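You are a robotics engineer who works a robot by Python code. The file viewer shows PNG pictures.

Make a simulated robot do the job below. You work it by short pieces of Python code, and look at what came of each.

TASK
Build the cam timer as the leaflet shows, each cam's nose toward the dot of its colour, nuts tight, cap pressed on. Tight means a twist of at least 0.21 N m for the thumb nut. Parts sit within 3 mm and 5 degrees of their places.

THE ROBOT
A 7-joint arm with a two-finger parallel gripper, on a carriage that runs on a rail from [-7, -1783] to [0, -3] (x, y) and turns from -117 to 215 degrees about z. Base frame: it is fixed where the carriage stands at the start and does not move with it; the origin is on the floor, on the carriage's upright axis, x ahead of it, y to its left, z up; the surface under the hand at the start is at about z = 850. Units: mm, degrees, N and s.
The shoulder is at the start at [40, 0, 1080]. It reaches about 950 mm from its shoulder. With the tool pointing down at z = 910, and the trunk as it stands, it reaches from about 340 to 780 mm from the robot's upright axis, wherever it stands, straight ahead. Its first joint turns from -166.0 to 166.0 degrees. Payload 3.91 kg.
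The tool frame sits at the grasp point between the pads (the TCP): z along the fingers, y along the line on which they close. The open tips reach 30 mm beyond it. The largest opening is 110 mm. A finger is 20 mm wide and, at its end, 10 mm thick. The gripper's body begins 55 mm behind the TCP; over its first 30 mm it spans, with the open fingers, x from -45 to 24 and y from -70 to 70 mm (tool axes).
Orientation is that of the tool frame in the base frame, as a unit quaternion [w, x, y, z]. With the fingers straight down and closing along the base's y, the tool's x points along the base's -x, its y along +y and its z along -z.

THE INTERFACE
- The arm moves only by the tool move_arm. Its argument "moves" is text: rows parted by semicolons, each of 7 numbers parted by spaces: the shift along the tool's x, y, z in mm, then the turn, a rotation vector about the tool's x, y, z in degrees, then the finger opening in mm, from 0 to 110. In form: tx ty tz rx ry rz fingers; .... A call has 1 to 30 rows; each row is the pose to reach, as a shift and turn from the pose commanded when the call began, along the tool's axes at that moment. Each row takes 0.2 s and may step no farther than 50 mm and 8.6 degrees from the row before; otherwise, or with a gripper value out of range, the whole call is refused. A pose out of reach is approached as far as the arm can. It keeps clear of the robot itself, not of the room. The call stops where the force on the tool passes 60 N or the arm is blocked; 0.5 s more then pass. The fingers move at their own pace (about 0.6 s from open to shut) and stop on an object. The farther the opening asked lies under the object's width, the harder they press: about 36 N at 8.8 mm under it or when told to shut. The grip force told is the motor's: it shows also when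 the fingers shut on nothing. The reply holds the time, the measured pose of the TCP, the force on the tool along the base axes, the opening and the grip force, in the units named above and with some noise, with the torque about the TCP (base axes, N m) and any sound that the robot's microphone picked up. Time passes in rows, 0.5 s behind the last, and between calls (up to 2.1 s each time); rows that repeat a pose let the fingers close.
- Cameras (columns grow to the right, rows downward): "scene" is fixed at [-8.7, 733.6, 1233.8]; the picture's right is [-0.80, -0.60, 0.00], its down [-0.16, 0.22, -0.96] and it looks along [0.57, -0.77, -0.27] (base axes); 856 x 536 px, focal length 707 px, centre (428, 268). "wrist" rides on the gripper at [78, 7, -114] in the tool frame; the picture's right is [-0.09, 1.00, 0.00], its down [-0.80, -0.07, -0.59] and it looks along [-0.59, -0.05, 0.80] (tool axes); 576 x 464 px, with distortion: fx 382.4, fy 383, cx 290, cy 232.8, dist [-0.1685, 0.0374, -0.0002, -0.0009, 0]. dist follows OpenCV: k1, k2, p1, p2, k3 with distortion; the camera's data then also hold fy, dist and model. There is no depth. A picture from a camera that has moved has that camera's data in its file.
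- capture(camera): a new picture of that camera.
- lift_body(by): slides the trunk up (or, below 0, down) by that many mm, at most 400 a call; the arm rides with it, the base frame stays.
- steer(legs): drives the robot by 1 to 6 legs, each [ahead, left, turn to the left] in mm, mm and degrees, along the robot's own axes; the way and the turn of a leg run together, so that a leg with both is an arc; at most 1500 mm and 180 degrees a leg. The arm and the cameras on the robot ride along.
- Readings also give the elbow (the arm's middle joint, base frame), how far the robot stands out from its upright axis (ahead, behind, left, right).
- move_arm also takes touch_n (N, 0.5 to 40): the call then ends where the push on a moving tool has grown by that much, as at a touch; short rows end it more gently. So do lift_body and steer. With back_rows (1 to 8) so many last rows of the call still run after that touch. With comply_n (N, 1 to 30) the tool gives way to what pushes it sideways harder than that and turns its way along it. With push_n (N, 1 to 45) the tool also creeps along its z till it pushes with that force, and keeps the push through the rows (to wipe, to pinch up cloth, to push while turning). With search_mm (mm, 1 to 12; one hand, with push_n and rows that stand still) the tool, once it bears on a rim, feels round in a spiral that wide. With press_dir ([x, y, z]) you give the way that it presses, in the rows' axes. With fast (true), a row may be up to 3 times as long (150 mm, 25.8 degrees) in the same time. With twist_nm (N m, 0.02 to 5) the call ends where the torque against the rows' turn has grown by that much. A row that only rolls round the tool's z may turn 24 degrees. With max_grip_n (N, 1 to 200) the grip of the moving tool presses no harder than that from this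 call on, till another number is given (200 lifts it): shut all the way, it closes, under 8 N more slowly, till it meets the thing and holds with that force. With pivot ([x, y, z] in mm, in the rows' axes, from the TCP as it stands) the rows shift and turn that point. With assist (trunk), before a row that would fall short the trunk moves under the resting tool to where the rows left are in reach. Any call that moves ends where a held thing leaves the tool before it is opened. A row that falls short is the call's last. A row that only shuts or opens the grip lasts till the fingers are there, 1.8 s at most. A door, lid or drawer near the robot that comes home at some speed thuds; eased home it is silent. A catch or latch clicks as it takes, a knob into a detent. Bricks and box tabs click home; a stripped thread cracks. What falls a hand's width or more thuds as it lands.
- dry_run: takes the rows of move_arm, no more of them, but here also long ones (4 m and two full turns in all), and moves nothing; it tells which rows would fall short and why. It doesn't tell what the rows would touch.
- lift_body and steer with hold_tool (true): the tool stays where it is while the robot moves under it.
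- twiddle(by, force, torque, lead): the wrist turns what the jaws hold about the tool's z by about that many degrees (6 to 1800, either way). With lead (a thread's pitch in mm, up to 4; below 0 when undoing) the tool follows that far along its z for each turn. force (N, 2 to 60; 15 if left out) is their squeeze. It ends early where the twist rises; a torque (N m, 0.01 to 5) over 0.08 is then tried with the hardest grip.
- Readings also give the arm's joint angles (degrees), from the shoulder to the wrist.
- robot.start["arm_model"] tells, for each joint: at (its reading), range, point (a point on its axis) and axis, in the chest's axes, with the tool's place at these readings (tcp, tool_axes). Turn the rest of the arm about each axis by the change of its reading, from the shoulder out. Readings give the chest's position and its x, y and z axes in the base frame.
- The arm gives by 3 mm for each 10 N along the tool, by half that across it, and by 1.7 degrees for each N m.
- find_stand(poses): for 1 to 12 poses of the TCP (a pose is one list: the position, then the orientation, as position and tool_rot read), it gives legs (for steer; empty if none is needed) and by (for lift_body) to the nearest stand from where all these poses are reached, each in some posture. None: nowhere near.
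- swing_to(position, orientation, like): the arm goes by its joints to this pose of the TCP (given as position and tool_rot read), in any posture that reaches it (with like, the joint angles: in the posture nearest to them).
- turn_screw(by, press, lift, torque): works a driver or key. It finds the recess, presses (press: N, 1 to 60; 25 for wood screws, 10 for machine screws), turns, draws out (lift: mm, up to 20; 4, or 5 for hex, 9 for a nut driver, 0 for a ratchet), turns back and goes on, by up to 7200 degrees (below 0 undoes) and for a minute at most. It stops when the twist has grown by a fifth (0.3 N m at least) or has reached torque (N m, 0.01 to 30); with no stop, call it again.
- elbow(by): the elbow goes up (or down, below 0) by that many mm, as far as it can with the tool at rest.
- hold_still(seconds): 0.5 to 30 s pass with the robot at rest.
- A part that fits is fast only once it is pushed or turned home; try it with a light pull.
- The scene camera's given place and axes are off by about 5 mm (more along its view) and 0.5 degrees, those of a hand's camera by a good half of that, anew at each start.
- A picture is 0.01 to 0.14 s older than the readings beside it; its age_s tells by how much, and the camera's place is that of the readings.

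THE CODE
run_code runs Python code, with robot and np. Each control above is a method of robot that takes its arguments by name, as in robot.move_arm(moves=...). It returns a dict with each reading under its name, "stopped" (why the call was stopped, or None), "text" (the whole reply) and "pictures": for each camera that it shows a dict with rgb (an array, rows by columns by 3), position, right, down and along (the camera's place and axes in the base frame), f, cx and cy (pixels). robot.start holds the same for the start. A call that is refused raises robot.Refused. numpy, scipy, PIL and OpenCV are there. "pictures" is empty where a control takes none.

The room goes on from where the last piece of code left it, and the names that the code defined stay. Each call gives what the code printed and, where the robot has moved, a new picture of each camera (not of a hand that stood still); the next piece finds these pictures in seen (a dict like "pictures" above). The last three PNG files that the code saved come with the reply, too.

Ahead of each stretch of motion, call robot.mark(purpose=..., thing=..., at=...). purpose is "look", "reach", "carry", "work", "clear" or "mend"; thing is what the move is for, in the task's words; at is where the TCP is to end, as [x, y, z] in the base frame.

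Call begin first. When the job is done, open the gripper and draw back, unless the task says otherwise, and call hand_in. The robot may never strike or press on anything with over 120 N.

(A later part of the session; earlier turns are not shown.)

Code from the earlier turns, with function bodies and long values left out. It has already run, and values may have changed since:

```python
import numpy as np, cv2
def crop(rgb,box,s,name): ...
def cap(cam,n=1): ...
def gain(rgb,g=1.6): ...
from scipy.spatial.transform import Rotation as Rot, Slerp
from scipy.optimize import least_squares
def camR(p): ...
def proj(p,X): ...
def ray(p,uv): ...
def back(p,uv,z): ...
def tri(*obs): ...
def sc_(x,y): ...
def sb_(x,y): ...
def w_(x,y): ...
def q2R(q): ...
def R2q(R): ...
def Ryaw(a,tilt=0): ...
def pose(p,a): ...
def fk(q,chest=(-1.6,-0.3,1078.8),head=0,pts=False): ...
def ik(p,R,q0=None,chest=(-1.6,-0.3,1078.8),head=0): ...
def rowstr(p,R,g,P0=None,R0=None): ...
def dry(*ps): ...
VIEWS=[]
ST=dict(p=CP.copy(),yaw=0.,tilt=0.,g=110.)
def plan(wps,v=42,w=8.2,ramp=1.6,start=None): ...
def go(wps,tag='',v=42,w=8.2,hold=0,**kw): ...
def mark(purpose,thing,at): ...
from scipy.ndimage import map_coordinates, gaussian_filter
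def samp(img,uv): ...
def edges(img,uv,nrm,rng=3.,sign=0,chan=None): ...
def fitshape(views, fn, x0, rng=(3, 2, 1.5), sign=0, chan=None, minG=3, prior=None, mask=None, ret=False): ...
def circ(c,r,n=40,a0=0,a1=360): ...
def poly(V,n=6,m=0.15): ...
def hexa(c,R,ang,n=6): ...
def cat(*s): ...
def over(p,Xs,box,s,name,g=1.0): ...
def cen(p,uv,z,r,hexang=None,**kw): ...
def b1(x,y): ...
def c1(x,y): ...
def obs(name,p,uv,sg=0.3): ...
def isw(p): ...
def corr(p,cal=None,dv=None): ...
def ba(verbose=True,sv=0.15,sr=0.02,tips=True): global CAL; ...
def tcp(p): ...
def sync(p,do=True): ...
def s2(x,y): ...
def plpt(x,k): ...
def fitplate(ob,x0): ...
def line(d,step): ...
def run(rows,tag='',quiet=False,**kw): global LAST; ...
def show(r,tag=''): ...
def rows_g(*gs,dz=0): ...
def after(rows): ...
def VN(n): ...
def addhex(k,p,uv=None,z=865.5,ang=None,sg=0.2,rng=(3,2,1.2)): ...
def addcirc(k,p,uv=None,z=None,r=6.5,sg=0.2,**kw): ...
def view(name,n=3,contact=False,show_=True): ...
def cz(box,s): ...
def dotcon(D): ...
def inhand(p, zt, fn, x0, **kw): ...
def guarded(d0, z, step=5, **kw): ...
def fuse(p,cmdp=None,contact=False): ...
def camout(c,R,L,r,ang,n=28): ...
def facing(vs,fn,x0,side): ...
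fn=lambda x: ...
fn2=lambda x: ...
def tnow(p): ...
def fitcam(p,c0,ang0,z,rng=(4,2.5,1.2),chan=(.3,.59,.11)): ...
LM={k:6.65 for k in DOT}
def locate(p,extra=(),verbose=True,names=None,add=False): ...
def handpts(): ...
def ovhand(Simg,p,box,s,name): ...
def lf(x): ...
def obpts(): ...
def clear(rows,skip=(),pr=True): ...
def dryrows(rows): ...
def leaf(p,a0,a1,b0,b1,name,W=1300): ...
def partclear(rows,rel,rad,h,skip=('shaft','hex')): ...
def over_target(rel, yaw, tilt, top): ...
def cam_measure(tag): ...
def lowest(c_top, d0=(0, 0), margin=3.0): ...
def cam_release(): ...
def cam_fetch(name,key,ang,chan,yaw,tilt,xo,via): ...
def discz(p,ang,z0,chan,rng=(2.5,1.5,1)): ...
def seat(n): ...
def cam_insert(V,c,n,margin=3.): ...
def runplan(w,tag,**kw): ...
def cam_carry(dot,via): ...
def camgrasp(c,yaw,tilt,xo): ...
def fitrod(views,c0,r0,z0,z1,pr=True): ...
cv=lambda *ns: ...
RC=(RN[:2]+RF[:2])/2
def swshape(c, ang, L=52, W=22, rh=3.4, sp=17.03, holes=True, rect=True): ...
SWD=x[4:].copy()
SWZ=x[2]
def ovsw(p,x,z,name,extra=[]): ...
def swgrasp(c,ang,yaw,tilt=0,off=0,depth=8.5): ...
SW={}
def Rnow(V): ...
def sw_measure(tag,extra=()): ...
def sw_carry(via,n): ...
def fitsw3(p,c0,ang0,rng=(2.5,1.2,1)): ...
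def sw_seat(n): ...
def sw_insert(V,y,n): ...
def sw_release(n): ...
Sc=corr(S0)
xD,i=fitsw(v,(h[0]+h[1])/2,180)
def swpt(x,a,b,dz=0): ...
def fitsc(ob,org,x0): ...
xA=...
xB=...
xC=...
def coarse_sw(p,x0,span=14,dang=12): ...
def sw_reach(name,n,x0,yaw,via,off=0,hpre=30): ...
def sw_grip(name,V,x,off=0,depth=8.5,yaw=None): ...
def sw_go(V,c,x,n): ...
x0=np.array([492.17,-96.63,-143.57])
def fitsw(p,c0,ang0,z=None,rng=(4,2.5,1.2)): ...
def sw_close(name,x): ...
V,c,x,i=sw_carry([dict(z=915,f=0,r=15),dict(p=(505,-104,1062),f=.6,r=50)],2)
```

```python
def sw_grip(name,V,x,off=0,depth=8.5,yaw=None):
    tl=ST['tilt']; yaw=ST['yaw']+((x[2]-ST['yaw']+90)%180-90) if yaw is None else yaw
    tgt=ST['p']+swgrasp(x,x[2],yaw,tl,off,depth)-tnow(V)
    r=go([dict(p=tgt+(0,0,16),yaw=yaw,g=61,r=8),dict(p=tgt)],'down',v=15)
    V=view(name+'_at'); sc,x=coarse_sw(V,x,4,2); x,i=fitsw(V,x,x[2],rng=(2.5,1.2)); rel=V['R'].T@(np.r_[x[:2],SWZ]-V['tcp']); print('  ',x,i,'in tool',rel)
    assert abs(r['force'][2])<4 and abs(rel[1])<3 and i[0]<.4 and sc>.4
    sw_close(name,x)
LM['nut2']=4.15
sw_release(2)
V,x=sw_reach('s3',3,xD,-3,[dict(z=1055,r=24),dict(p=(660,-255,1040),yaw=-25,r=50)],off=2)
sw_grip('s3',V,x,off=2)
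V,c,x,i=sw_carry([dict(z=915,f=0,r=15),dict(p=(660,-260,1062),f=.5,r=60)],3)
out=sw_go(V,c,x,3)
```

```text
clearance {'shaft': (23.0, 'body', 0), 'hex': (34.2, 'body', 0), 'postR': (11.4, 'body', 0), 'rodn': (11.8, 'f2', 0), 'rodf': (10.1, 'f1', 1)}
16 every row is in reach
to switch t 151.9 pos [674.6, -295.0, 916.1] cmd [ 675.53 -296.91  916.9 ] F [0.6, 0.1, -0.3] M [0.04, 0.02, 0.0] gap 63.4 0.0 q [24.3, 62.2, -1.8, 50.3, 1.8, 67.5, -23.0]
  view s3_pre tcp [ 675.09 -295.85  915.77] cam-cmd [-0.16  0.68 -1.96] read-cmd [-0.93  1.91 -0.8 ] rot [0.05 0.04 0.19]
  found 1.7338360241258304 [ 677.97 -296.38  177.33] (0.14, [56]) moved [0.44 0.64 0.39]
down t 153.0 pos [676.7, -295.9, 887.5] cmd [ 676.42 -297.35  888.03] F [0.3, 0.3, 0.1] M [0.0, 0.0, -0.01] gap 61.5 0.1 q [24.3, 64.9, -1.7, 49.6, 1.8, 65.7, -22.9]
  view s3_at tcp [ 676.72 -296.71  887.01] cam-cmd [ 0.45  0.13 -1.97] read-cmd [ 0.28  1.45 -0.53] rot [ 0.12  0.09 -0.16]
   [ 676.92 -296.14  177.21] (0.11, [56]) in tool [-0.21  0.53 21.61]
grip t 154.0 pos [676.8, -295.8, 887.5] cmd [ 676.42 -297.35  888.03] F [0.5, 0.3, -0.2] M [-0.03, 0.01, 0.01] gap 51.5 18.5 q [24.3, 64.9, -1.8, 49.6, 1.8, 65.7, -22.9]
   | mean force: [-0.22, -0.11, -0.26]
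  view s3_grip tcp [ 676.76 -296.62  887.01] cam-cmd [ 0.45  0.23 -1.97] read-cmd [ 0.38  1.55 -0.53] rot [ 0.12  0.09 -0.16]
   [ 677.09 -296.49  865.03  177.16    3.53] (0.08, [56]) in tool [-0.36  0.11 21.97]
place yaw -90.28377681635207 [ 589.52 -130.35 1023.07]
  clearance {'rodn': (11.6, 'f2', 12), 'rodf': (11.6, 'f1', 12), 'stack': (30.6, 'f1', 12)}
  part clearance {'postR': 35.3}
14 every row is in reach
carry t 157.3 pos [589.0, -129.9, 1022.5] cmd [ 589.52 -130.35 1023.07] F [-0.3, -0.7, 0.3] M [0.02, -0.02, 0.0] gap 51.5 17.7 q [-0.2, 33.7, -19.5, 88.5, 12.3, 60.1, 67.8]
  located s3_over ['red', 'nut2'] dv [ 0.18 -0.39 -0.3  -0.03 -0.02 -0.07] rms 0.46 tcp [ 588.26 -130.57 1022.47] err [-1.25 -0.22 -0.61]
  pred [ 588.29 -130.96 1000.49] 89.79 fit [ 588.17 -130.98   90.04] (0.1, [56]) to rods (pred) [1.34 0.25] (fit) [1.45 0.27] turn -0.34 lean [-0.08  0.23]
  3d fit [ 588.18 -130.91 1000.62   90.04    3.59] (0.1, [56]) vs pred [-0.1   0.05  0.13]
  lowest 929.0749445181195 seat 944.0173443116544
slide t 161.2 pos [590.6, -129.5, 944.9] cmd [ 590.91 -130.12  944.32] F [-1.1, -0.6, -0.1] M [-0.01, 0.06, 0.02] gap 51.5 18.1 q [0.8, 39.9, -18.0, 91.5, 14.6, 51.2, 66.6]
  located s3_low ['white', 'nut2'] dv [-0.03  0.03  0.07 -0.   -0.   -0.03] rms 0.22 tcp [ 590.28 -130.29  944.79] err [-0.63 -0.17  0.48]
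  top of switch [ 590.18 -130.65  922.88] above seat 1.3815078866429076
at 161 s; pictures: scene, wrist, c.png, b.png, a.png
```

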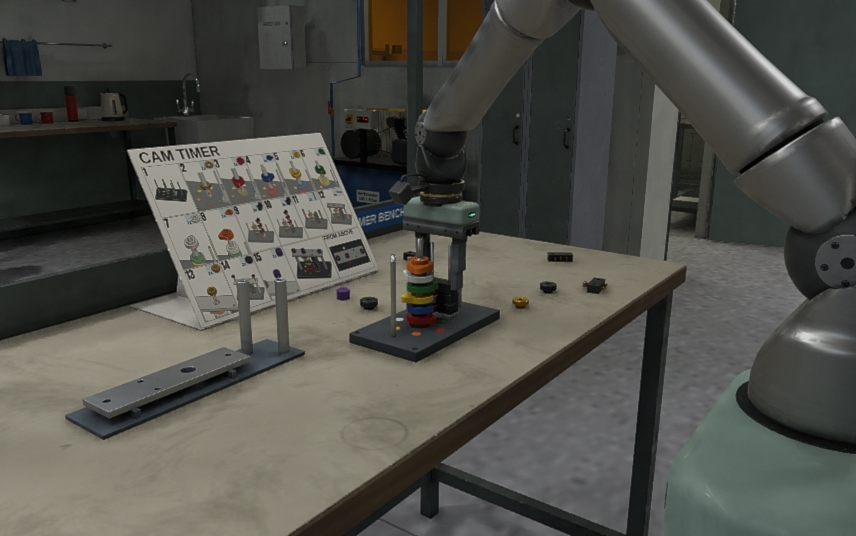

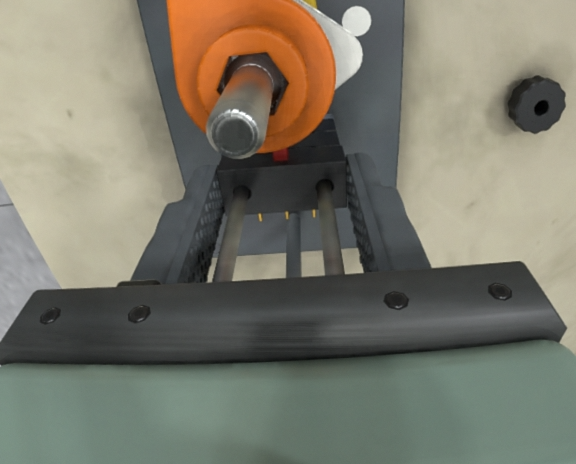

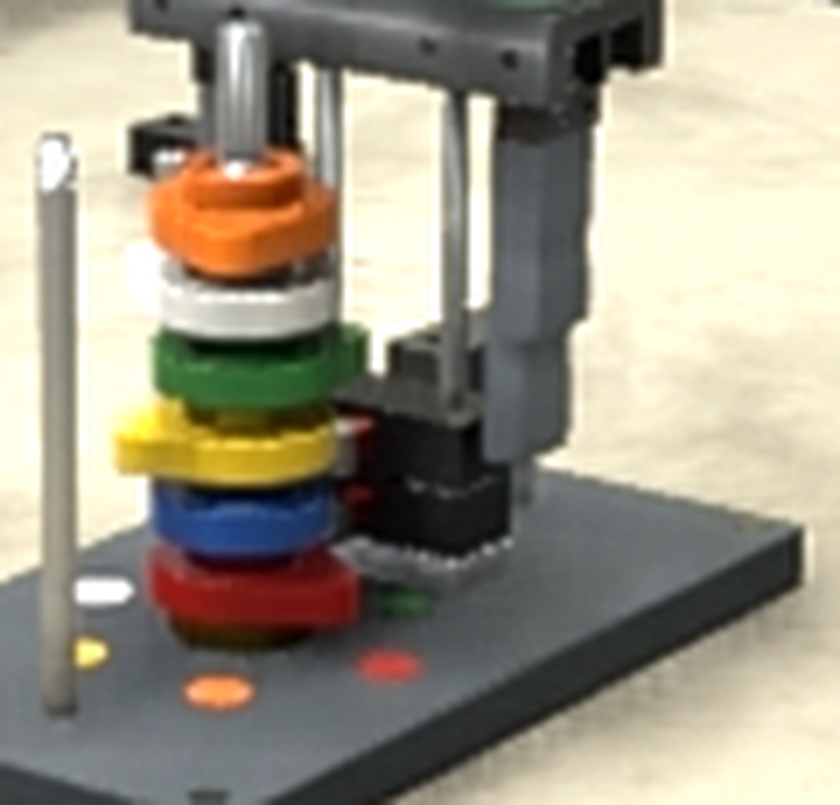

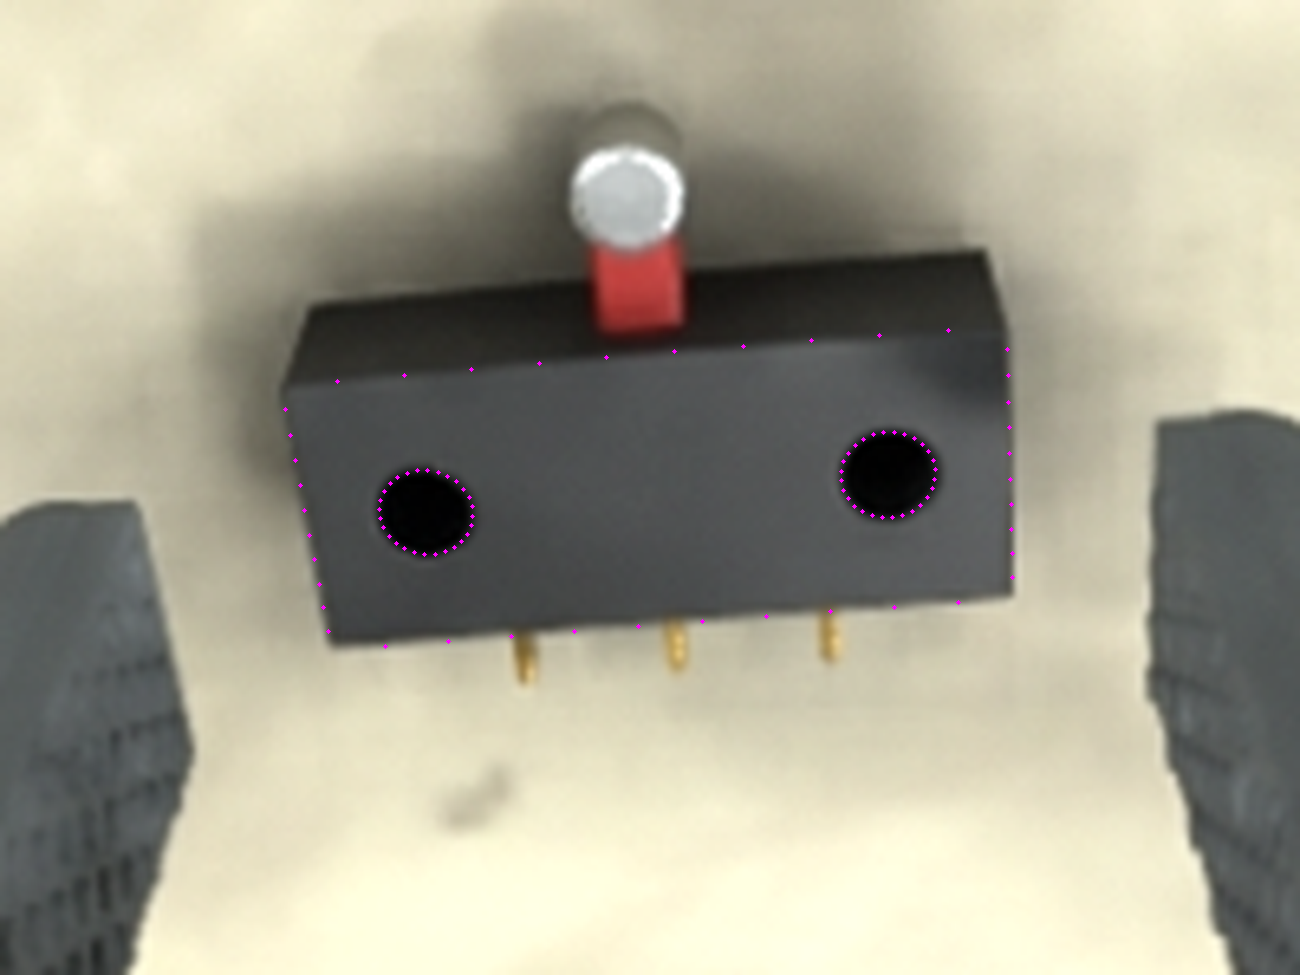

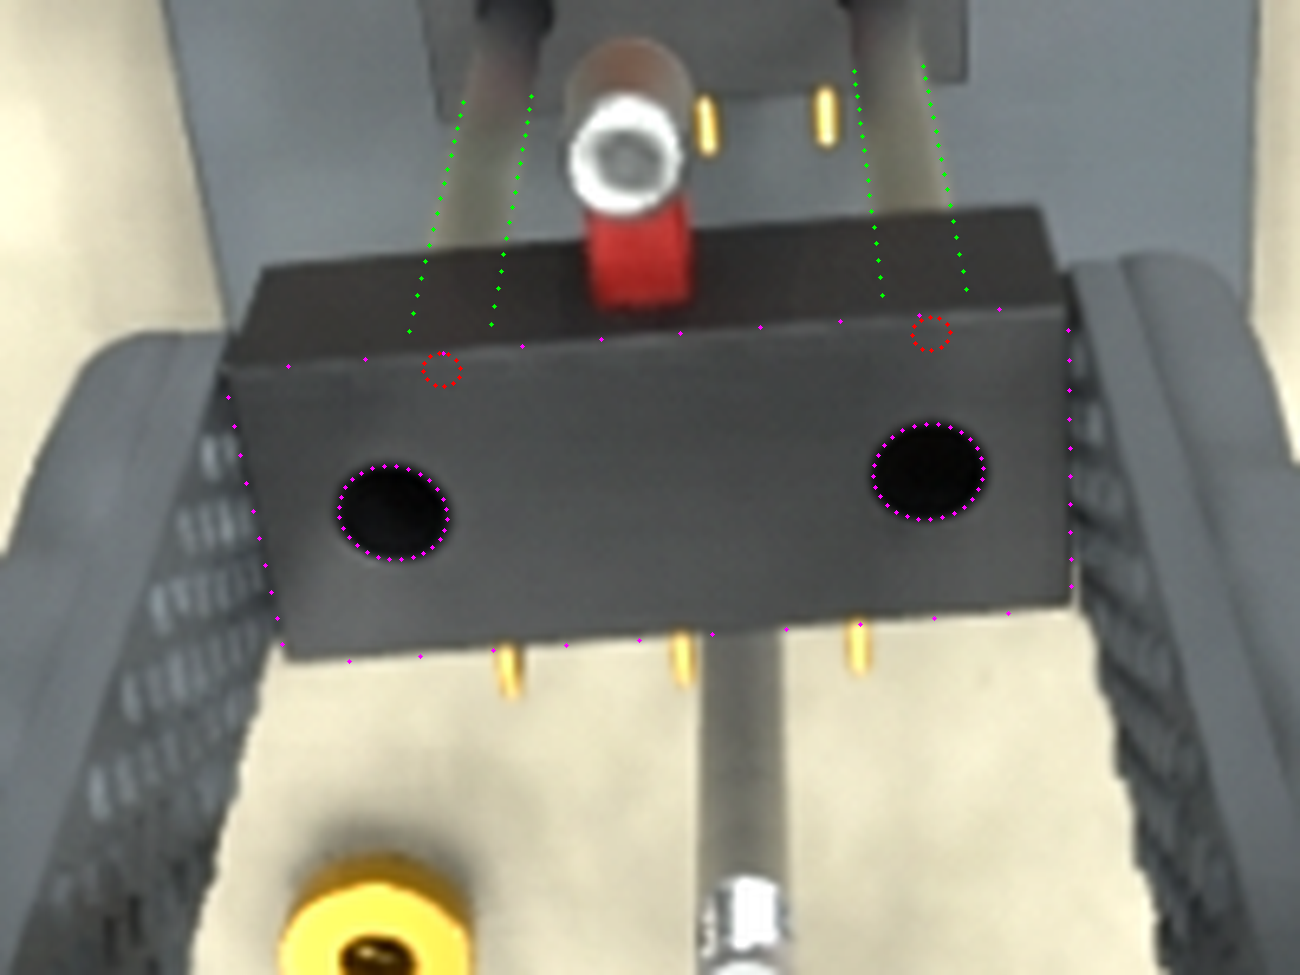

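```python
sw_release(3)
V,x=sw_reach('s4',4,xA,-169.8,[dict(z=1055,r=24),dict(p=(500,-370,1030),yaw=-150,r=70)],off=1.5,hpre=36)
sw_grip('s4',V,x,off=1.5)
V,c,x,i=sw_carry([dict(z=915,f=0,r=15),dict(p=(505,-350,1062),f=.5,r=80)],4)
out=sw_go(V,c,x,4)
```

```text
clearance {'shaft': (28.5, 'body', 0), 'postR': (24.6, 'body', 0), 'rodn': (9.7, 'f2', 1), 'rodf': (12.2, 'f1', 0)}
15 every row is in reach
to switch t 165.6 pos [466.8, -453.8, 921.8] cmd [ 468.01 -454.23  922.9 ] F [0.3, -1.1, -0.1] M [-0.03, -0.01, 0.01] gap 64.1 0.0 q [26.6, 53.1, -34.4, 77.2, 31.7, 59.4, 103.3]
  view s4_pre tcp [ 467.   -453.75  921.96] cam-cmd [-1.27  0.75 -1.2 ] read-cmd [-1.21  0.43 -1.1 ] rot [0.14 0.16 0.13]
  found 1.5198835500805763 [ 467.47 -456.07    9.68] (0.12, [56]) moved [ 0.93 -1.57 -0.5 ]
down t 166.9 pos [470.1, -457.1, 888.0] cmd [ 469.96 -456.3   887.84] F [-1.1, 0.1, -0.5] M [0.0, 0.0, -0.03] gap 61.7 0.1 q [27.4, 56.5, -33.2, 76.5, 33.1, 56.9, 103.3]
  view s4_at tcp [ 470.34 -456.99  888.04] cam-cmd [ 0.78 -0.9   0.32] read-cmd [ 0.14 -0.8   0.16] rot [0.18 0.13 0.13]
   [ 466.98 -456.95    9.83] (0.2, [56]) in tool [-3.26 -0.54 22.64]
grip t 167.7 pos [470.2, -457.0, 887.8] cmd [ 469.96 -456.3   887.84] F [-0.4, -0.6, 0.1] M [-0.04, 0.0, 0.05] gap 51.6 18.2 q [27.4, 56.5, -33.2, 76.5, 33.1, 56.8, 103.3]
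   | mean force: [-0.06, 0.1, 0.13]
  view s4_grip tcp [ 470.38 -456.9   887.87] cam-cmd [ 0.8  -0.79  0.11] read-cmd [ 0.24 -0.7  -0.04] rot [0.19 0.12 0.13]
   [ 467.47 -457.4   866.22    9.81    3.5 ] (0.1, [56]) in tool [-2.92  0.07 21.65]
place yaw -90.30318272874216 [ 589.57 -127.79 1022.75]
  clearance {'rodn': (11.3, 'f2', 12), 'rodf': (11.2, 'f1', 12), 'stack': (28.9, 'f1', 12)}
  part clearance {'postR': 35.4}
14 every row is in reach
carry t 171.0 pos [589.5, -130.3, 1020.5] cmd [ 589.57 -127.79 1022.75] F [-0.1, 0.0, -0.3] M [-0.01, -0.01, -0.03] gap 51.6 17.8 q [0.1, 33.9, -19.0, 88.4, 12.4, 59.7, 67.9]
  located s4_over ['white', 'red', 'blue', 'nut2'] dv [ 0.06 -0.19 -0.09 -0.02 -0.01  0.  ] rms 0.22 tcp [ 589.91 -129.73 1021.06] err [ 0.34 -1.94 -1.69]
  pred [ 590.02 -132.6   999.41] 89.7 fit [ 589.99 -132.66   89.5 ] (0.11, [56]) to rods (pred) [-0.39  1.89] (fit) [-0.37  1.95] turn 0.2 lean [ 0.13 -0.13]
  3d fit [ 590.01 -132.52  999.65   89.5     3.59] (0.09, [56]) vs pred [-0.01  0.09  0.25]
  lowest 928.7533452770314 seat 960.7238630439355
slide t 174.5 pos [589.1, -127.8, 961.8] cmd [ 589.19 -125.94  961.02] F [0.1, -3.3, -1.3] M [-0.1, 0.0, 0.07] gap 51.6 17.9 q [0.4, 38.1, -17.9, 91.7, 13.9, 52.3, 67.0]
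  located s4_low ['white', 'scrC', 'nut2'] dv [-0.   -0.18 -0.29 -0.    0.01 -0.04] rms 0.36 tcp [ 589.12 -127.45  961.49] err [-0.07 -1.51  0.47]
  top of switch [ 589.18 -130.31  939.96] above seat 2.4631944558224177
at 175 s; pictures: scene, wrist, c.png, b.png, a.png
```

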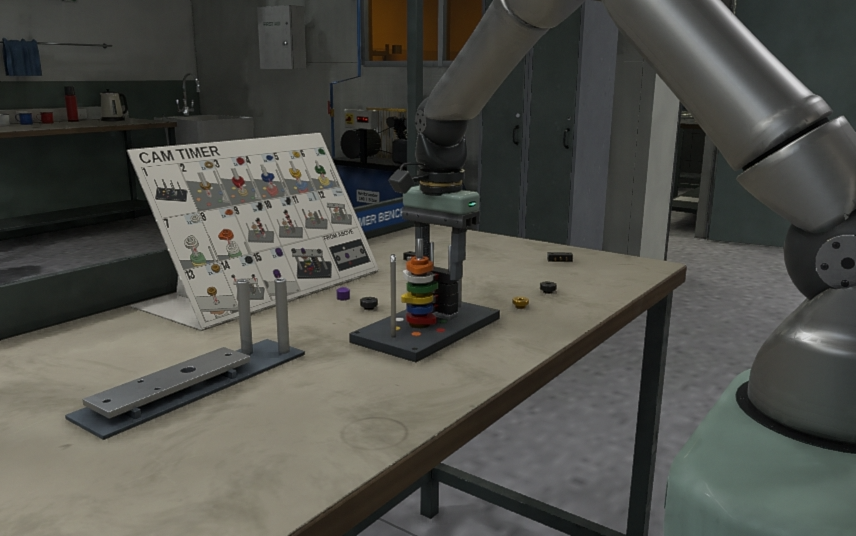

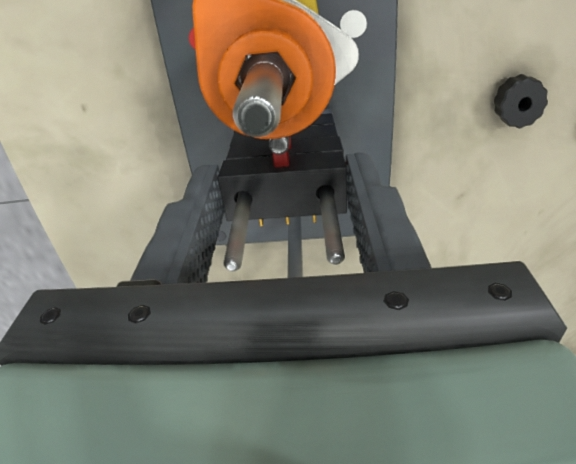

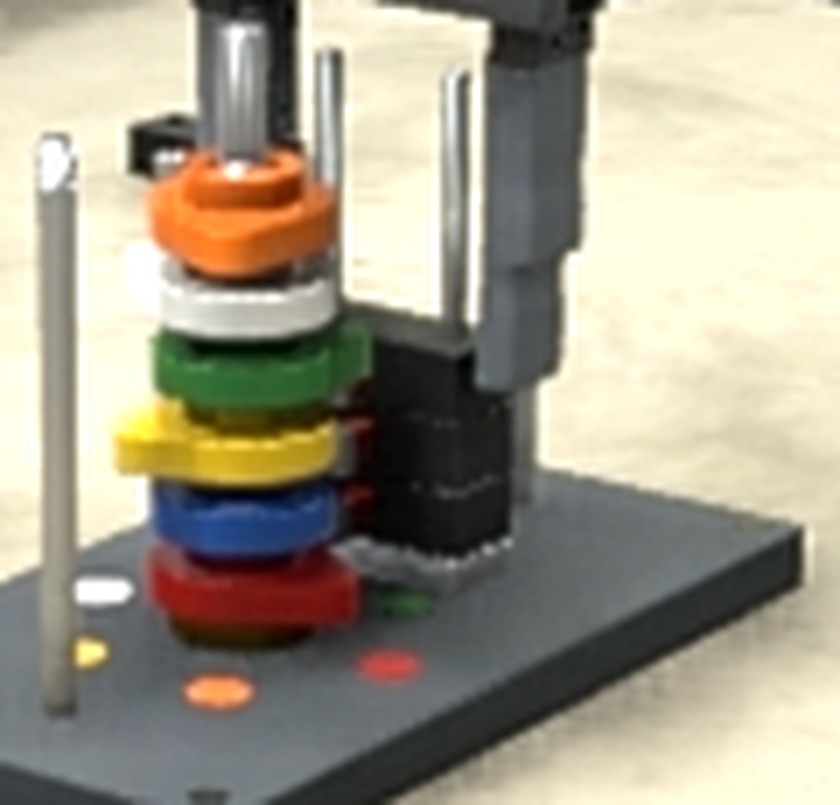

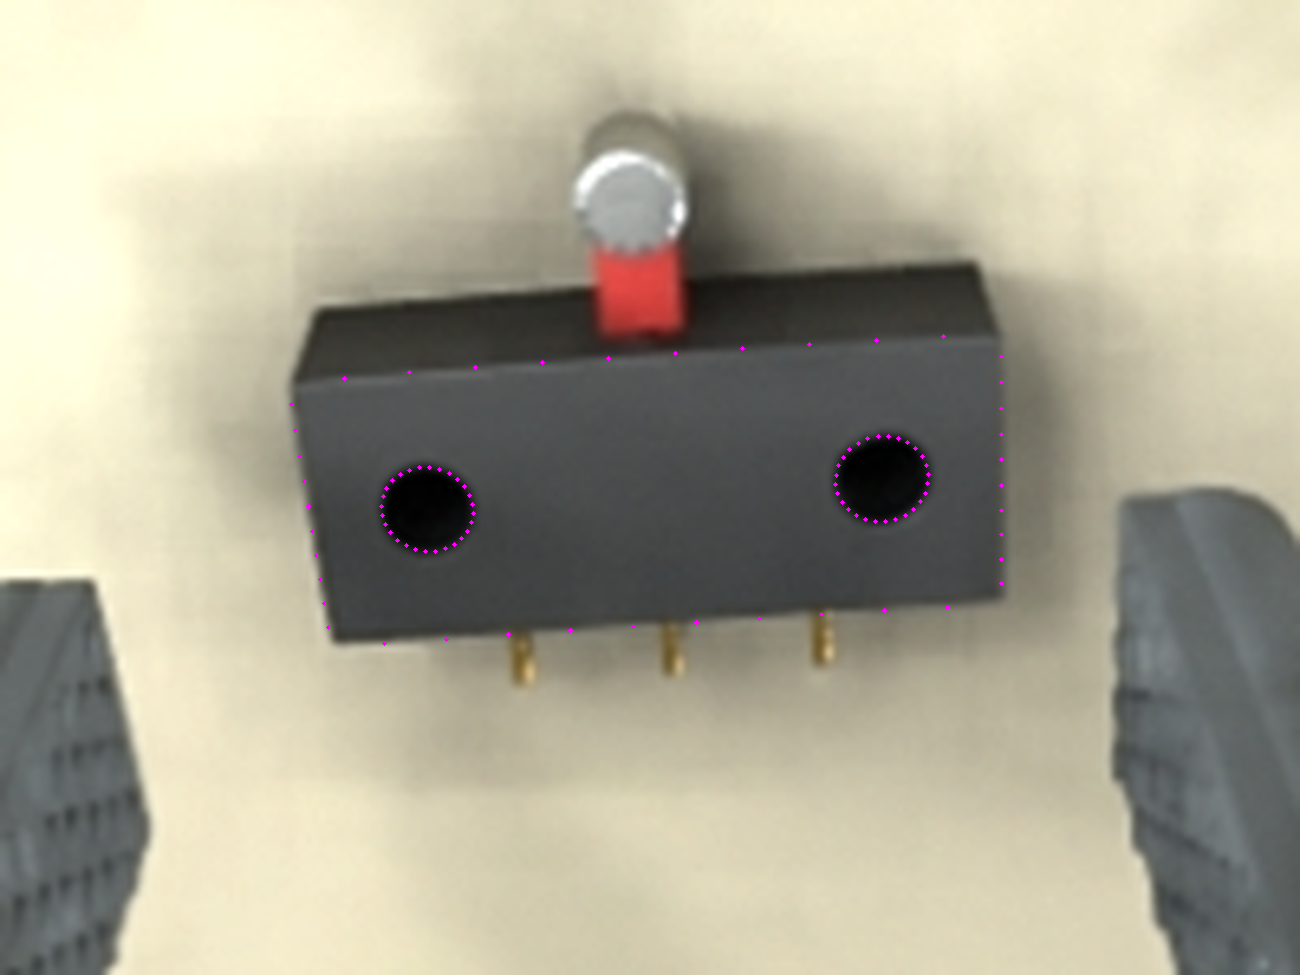

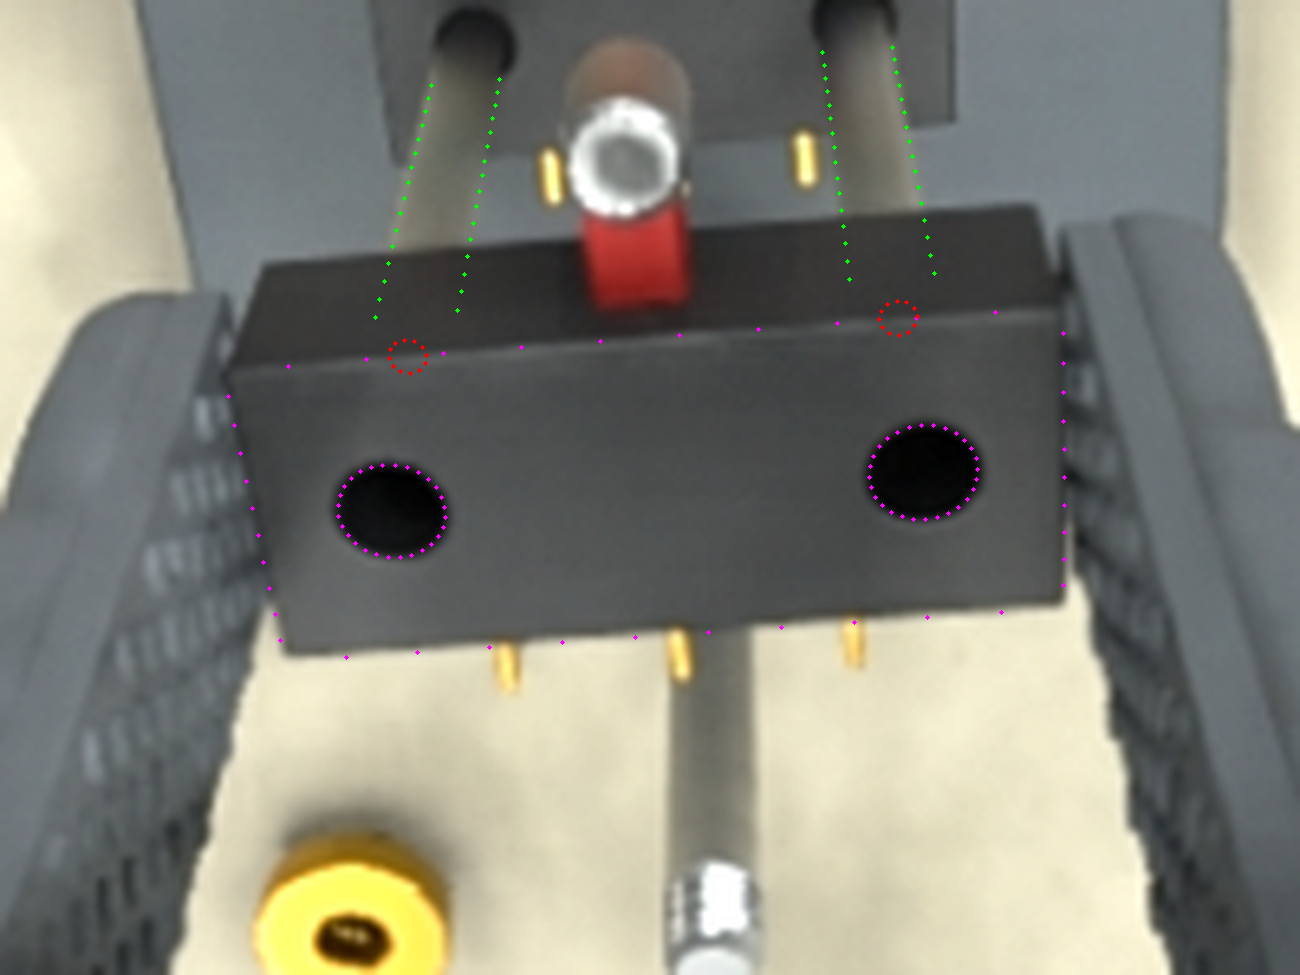

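```python
sw_release(4)
V=VIEWS[-1]; locate(V); y,i=fitshape([corr(V)],lambda y:swshape((RC[0]+y[0],RC[1]+y[1],y[2]),y[3],*SWD,holes=False),[0,0,937.5,89.7],rng=(2,1.2),minG=1.2,prior=[3,3,0,1]); print('switch 4 top',y,i)
r=go([dict(z=1045)],'up')
V=view('pre_steer'); locate(V)
mark('reach','switch 5',(612,-604,887))
r=robot.steer(legs=[[0,-330,0]]); LAST=r; print(r['text'])
p=cap('wrist'); t,R=tcp(p); print(t,np.degrees(Rot.from_matrix(R@Ryaw(ST['yaw']).T).as_rotvec()),ST)
```

```text
located s4_rel ['white', 'scrC', 'nut2'] dv [ 0.25  0.05  0.28 -0.   -0.03 -0.05] rms 0.29 tcp [ 589.1  -126.83  961.07] err [-0.09 -0.89  0.04]
switch 4 top [ -0.24   0.75 938.28  89.83] (0.12, [39])
up t 176.7 pos [589.7, -126.9, 1046.5] cmd [ 589.19 -125.94 1045.  ] F [-0.5, 0.0, -0.1] M [0.01, -0.01, 0.01] gap 62.4 0.0 q [-0.7, 32.1, -19.7, 87.1, 11.6, 62.6, 68.8]
  view pre_steer tcp [ 589.63 -127.06 1045.67] cam-cmd [ 0.59 -1.78  0.15] read-cmd [ 0.51 -0.96  1.5 ] rot [-0.13 -0.19  0.08]
  located pre_steer ['white', 'red', 'blue', 'scrC', 'scrD', 'nut2'] dv [-0.39 -0.05 -0.14 -0.    0.04 -0.04] rms 0.34 tcp [ 589.25 -127.11 1045.53] err [ 0.06 -1.17  0.53]
time: 179.0
position: [588.2, -455.6, 1044.6]
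tool_rot: [0.003, 0.71, 0.704, 0.001]
force: [0.4, 0.2, 0.2]
wrist_torque: [0.0, 0.0, -0.02]
finger_gap: 62.4
gripper_force: 0.1
joint angles: [-0.7, 32.2, -19.7, 87.2, 11.6, 62.5, 68.8]
elbow: [270.2, -338.5, 1381.7]
trunk travel left (down, up): [-525.0, 65.0]
robot x, y, heading: [-2.1, -328.2, -0.3]
stands out: [645.0, 209.0, 533.0, 1667.0]
chest position: [-2.1, -326.5, 1080.2]
chest axes: [[1.0, -0.0032, 0.0], [0.0032, 1.0, 0.0001], [0.0, -0.0001, 1.0]]
[ 588.06 -455.31 1044.81] [-0.09 -0.08 -0.2 ] {'p': array([ 589.19, -125.94, 1045.  ]), 'yaw': np.float64(-90.30318272874216), 'tilt': np.float64(0.0), 'g': np.float64(62.0)}
at 179 s; pictures: scene, wrist, c.png
```

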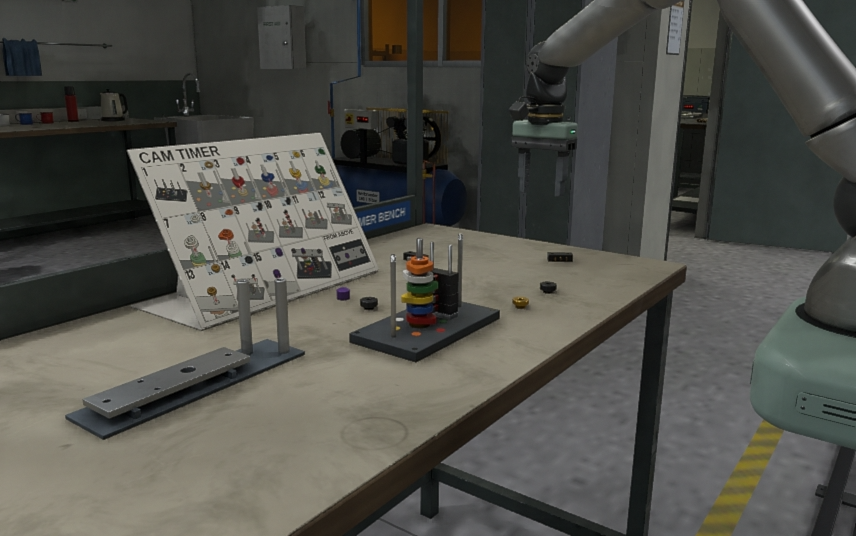

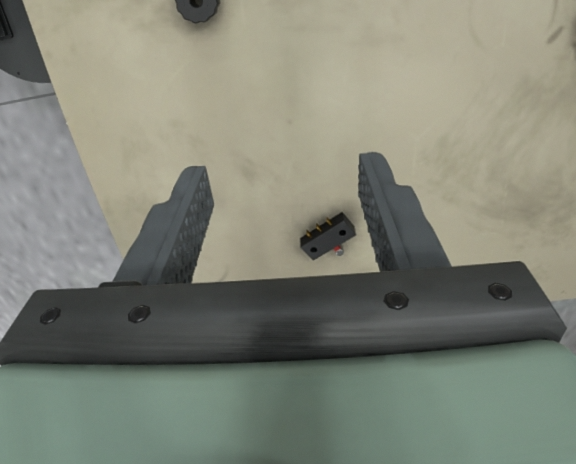

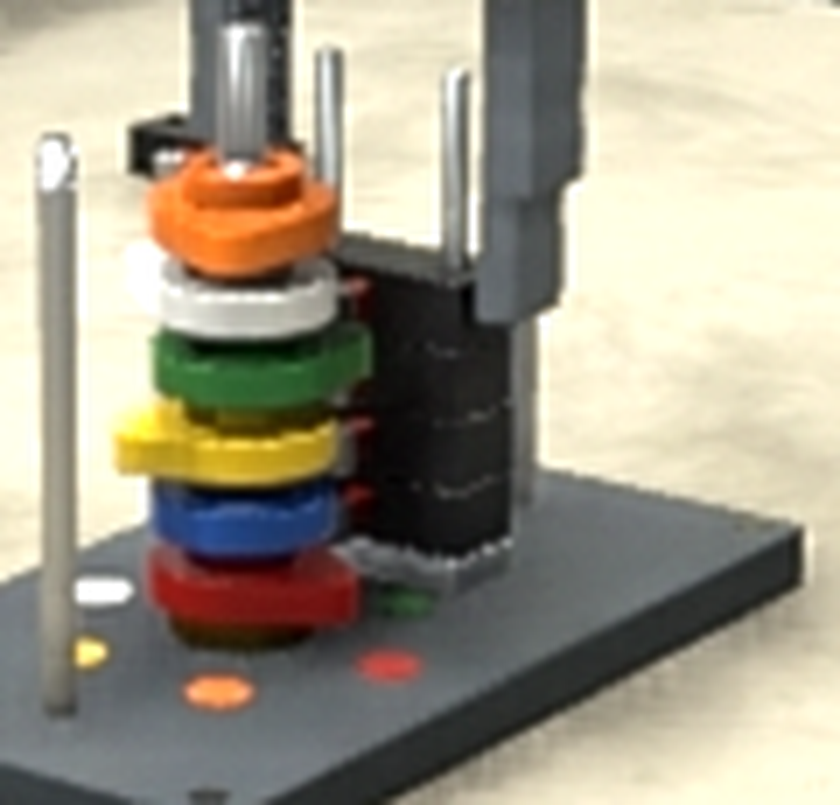

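```python
print(VN('pre_steer')['rd']['tool_rot'])
ST['p']=ST['p']+(-1.4,-328.1,0); ST['yaw']-=0.15
V=view('post_steer'); sc,xb=coarse_sw(V,xB,20); xb,i=fitsw(V,xb,xb[2],rng=(2,1.2)); print(sc,xb,i)
addcirc('nut1',V,np.array([197,3.]),866.8,4.1,rng=(3,2,1),sg=.6)
V,x=sw_reach('s5',5,xb,xb[2],[],off=0)
sw_grip('s5',V,x,off=0)
```

```text
[0.002, 0.709, 0.705, 0.0]
  view post_steer tcp [ 588.07 -455.19 1044.76] cam-cmd [ 0.28 -1.27 -0.19] read-cmd [ 0.41 -1.56 -0.4 ] rot [-0.09 -0.08 -0.05]
0.8641001679735618 [ 613.15 -606.47  -57.54] (0.05, [56])
nut1 post_steer [-1.23 -3.22] [ 532.24 -387.12    4.97] (0.04, [16])
  clearance {}
7 every row is in reach
to switch t 181.5 pos [614.6, -606.4, 917.4] cmd [ 613.15 -606.47  916.9 ] F [-0.1, 0.0, -0.4] M [-0.01, 0.02, -0.02] gap 63.3 0.0 q [19.4, 51.5, -10.9, 72.6, 10.2, 56.9, 25.3]
  view s5_pre tcp [ 614.83 -606.46  917.31] cam-cmd [ 2.67 -0.05  0.5 ] read-cmd [1.45 0.07 0.5 ] rot [-0.03 -0.09  0.18]
  found 1.3777385456977917 [ 613.07 -606.81  -57.11] (0.11, [56]) moved [-0.08 -0.34  0.43]
down t 182.6 pos [611.2, -609.5, 886.0] cmd [ 611.39 -606.82  886.49] F [0.5, 0.0, 0.1] M [0.01, 0.02, 0.0] gap 61.9 0.1 q [19.9, 53.7, -10.5, 73.6, 10.6, 53.6, 24.8]
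  view s5_at tcp [ 611.36 -608.68  886.24] cam-cmd [ 0.12 -1.87 -0.14] read-cmd [-0.19 -2.68 -0.49] rot [ 0.08  0.07 -0.25]
   [ 613.32 -607.28  -56.98] (0.17, [56]) in tool [ 0.08  2.41 20.84]
grip t 183.4 pos [611.2, -609.5, 886.1] cmd [ 611.39 -606.82  886.49] F [-0.4, -0.9, 0.4] M [0.04, 0.0, 0.01] gap 51.5 17.4 q [19.9, 53.7, -10.4, 73.7, 10.5, 53.6, 24.4]
   | mean force: [0.01, -0.02, 0.02]
  view s5_grip tcp [ 611.47 -608.81  886.05] cam-cmd [ 0.38 -2.19 -0.7 ] read-cmd [-0.19 -2.68 -0.39] rot [0.05 0.08 0.16]
   [ 611.21 -608.37  865.76  -57.01    3.51] (0.09, [56]) in tool [ 0.47  0.04 20.28]
at 183 s; pictures: scene, wrist, b.png
```

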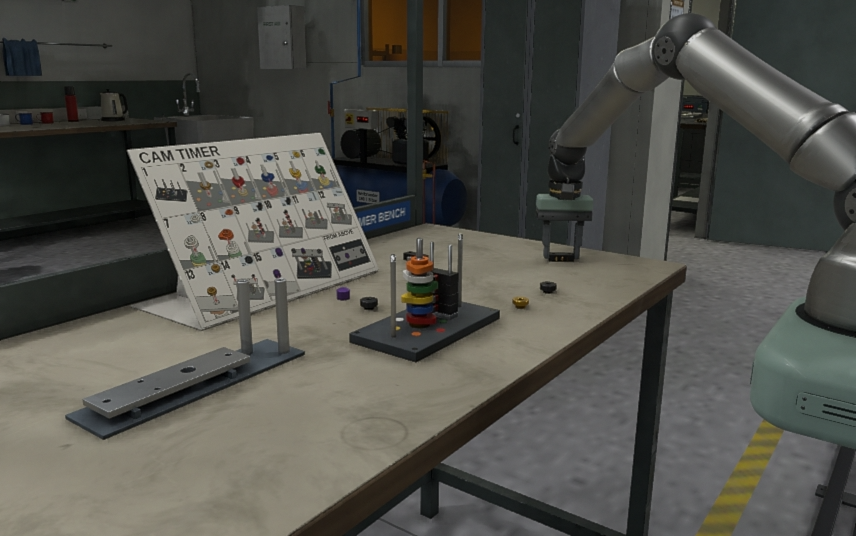

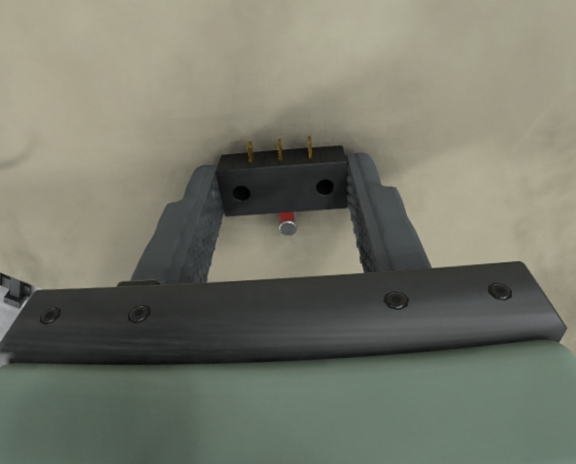

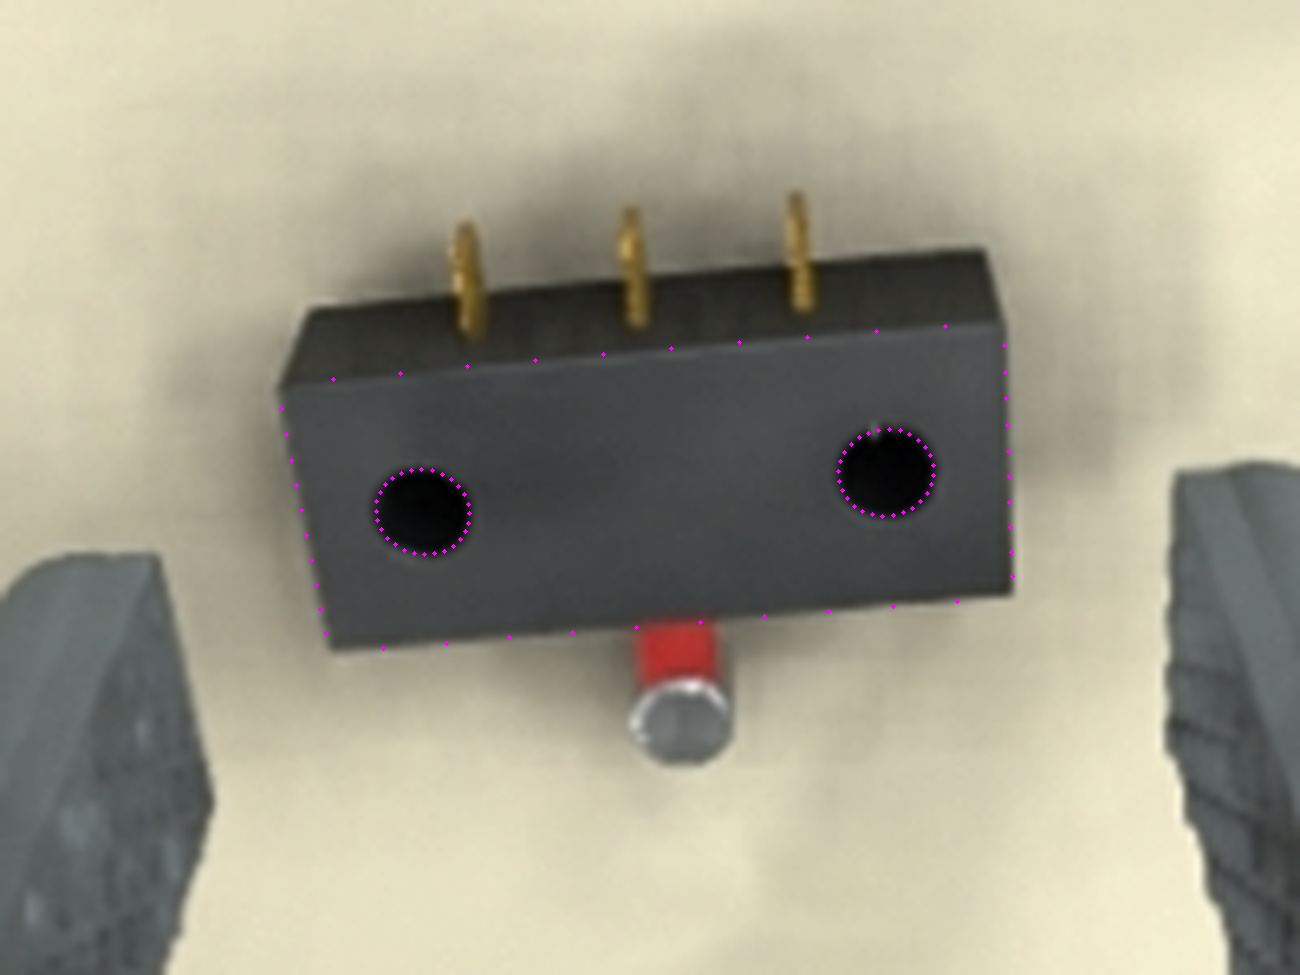

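```python
def sw_seat(n): return 874+16*n
V,c,x,i=sw_carry([dict(z=920,f=0,r=18),dict(p=(600,-400,1062),f=.5,r=100)],5)
out=sw_go(V,c,x,5)
```

```text
place yaw 89.75760192479959 [ 589.67 -130.24 1021.38]
  clearance {'rodn': (9.9, 'f1', 19), 'rodf': (9.9, 'f2', 19), 'stack': (29.3, 'f2', 19)}
  part clearance {'postR': 35.5}
21 every row is in reach
carry t 188.1 pos [589.0, -131.6, 1022.3] cmd [ 589.67 -130.24 1021.38] F [0.1, -0.3, 0.0] M [-0.02, 0.01, -0.01] gap 51.5 17.2 q [-3.9, 37.2, 23.9, 83.9, -16.1, 62.1, -59.0]
  located s5_over ['scrB', 'nut2'] dv [ 0.05 -0.04  0.12  0.01 -0.   -0.02] rms 0.39 tcp [ 588.94 -131.34 1021.98] err [-0.73 -1.1   0.6 ]
  pred [ 588.97 -131.81 1001.7 ] 89.88 fit [ 588.98 -131.69   89.91] (0.08, [56]) to rods (pred) [0.66 1.1 ] (fit) [0.65 0.98] turn -0.21 lean [ 0.03 -0.19]
  3d fit [ 588.97 -131.79 1001.87   89.92    3.6 ] (0.1, [56]) vs pred [-0.    0.02  0.18]
  lowest 929.3824289838393 seat 973.5974979604082
slide t 191.0 pos [590.1, -129.9, 975.0] cmd [ 590.33 -129.15  973.9 ] F [0.5, 0.6, 3.0] M [0.0, 0.08, 0.0] gap 51.5 17.6 q [-4.7, 40.7, 22.8, 86.0, -17.6, 56.7, -57.8]
  located s5_low ['nut2'] dv [-0.81 -0.11 -0.5  -0.02  0.08  0.01] rms 0.28 tcp [ 590.07 -129.94  974.15] err [-0.25 -0.79  0.25]
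  top of switch [ 590.09 -130.38  953.96] above seat -0.04378775537929869
at 191 s; pictures: scene, wrist, a.png
```

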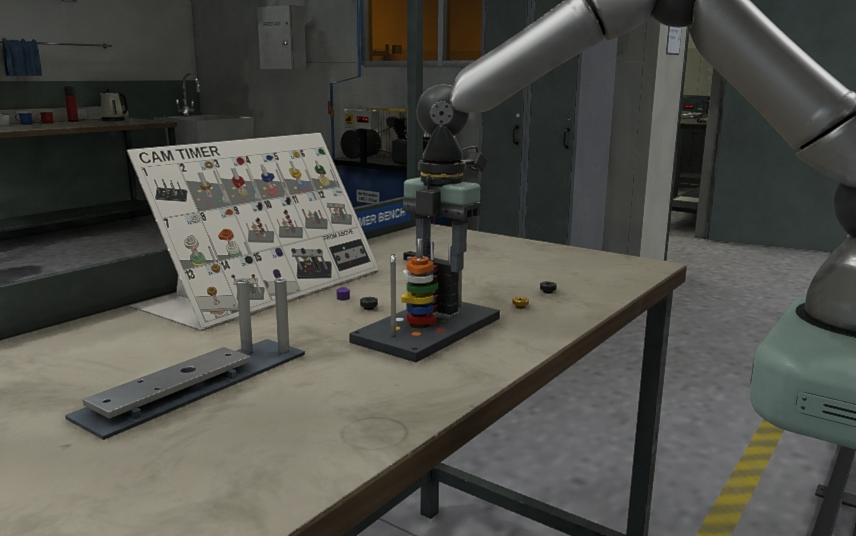

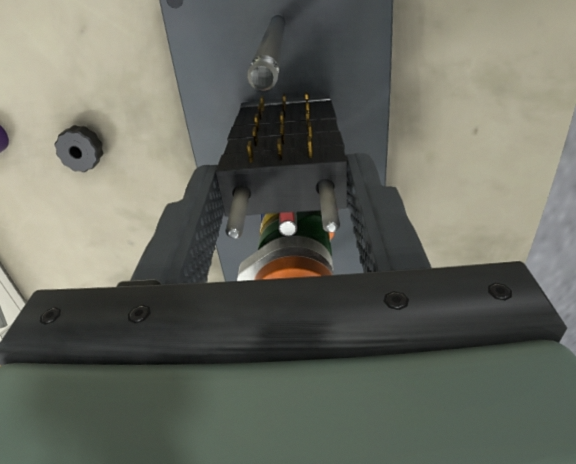

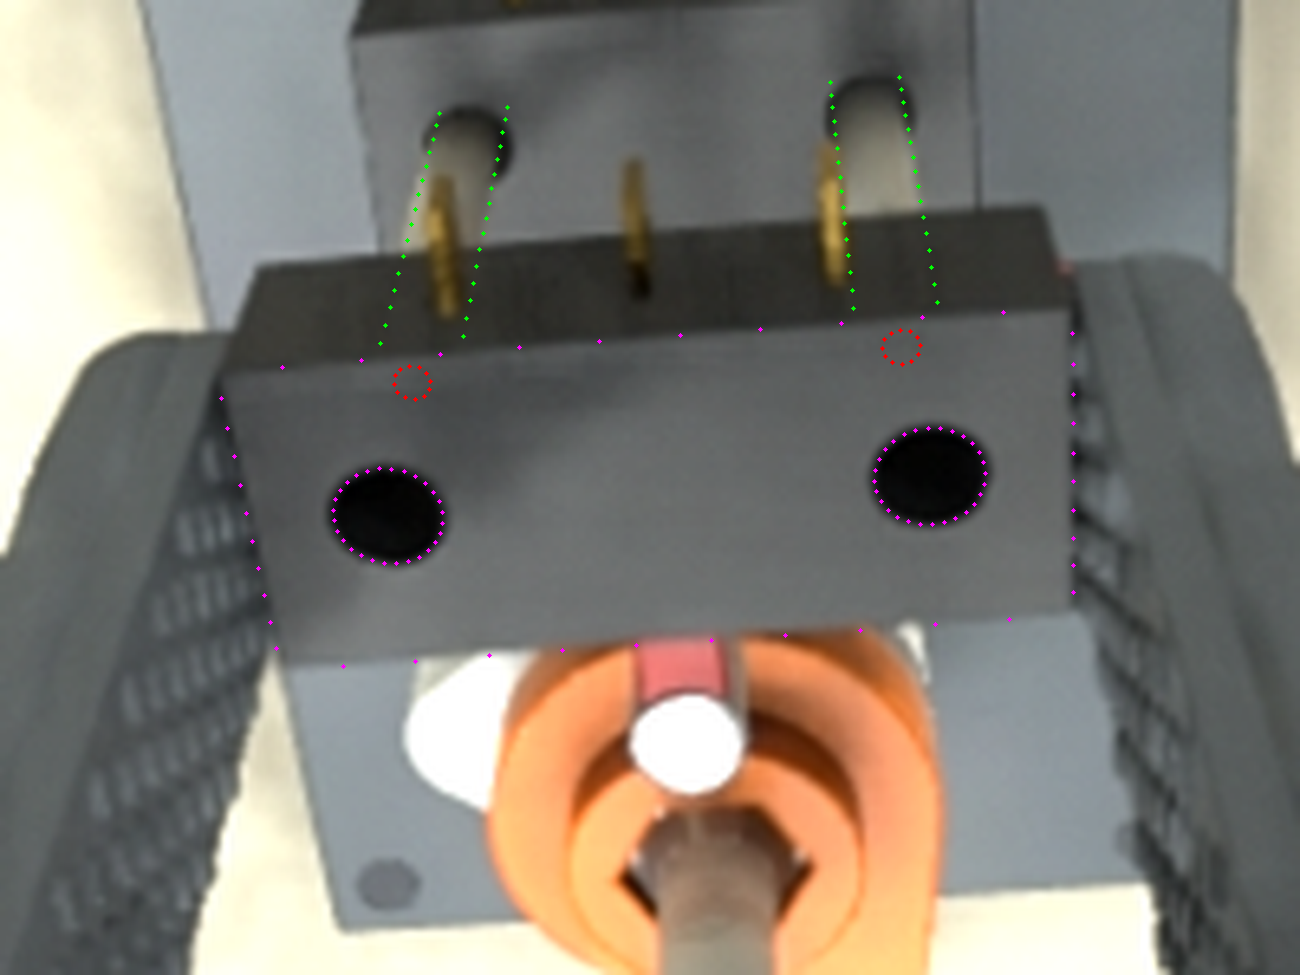

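```python
def endgrasp(x,tilt=-18):
    yaw=x[2]-90; R=Ryaw(yaw,tilt); f=np.array([np.cos(np.radians(yaw)),np.sin(np.radians(yaw)),0])
    return np.array([x[0],x[1],855.6])-24*f-R@np.array([0,0,30]),yaw
sw_release(5)
g,yw=endgrasp(xC); print(g,yw,ik(g,Ryaw(yw,-18),[5,70,0,40,0,60,0],chest=(-2,-327.5,1080)))
rows=plan([dict(z=1055,r=24),dict(p=(760,-345,1030),yaw=15,tilt=-16,g=40,r=70),dict(p=g+(-8,0,75),yaw=yw,tilt=-18,r=30),dict(p=g+(-2,0,34))]); b=clear(rows,skip=('stack',)); d=dryrows(rows); print(len(rows),d)
assert d.startswith('every') and min(v[0] for v in b.values())>2
mark('reach','switch 6',g)
r=run(rows,'to switch'); V=view('s6_pre'); sc,x=coarse_sw(V,xC,16); x,i=fitsw(V,x,x[2],rng=(2.5,1.2)); print('  found',sc,x,i); ovsw(V,x,SWZ,'b.png'); print(fitsw3(V,(x[0],x[1],SWZ),x[2]))
```

```text
[ 819.91 -417.88  884.13] -1.440428468287351 (array([ 7.27, 71.49,  0.68, 38.21,  1.41, 52.39, -6.39]), np.float64(1.7673654965473013e-05))
  clearance {'postR': (30.0, 'f1', 4), 'rodn': (10.3, 'f1', 0), 'rodf': (11.6, 'f2', 0)}
16 every row is in reach
to switch t 195.5 pos [817.1, -419.7, 919.2] cmd [ 817.91 -417.88  918.13] F [-0.8, -1.1, -0.3] M [-0.02, -0.02, 0.01] gap 40.9 0.0 q [7.9, 68.3, 2.2, 39.2, -0.1, 54.6, -6.3]
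  view s6_pre tcp [ 817.85 -419.6   918.32] cam-cmd [ 0.67 -2.39 -0.61] read-cmd [-0.81 -1.82  1.07] rot [0.15 0.08 0.19]
  found 1.3053824923555362 [ 855.3  -417.09   85.5 ] (0.11, [56])
(array([ 855.02, -417.07,  865.68,   85.51,    3.42]), (0.11, [56]))
at 196 s; pictures: scene, wrist, c.png, b.png
```

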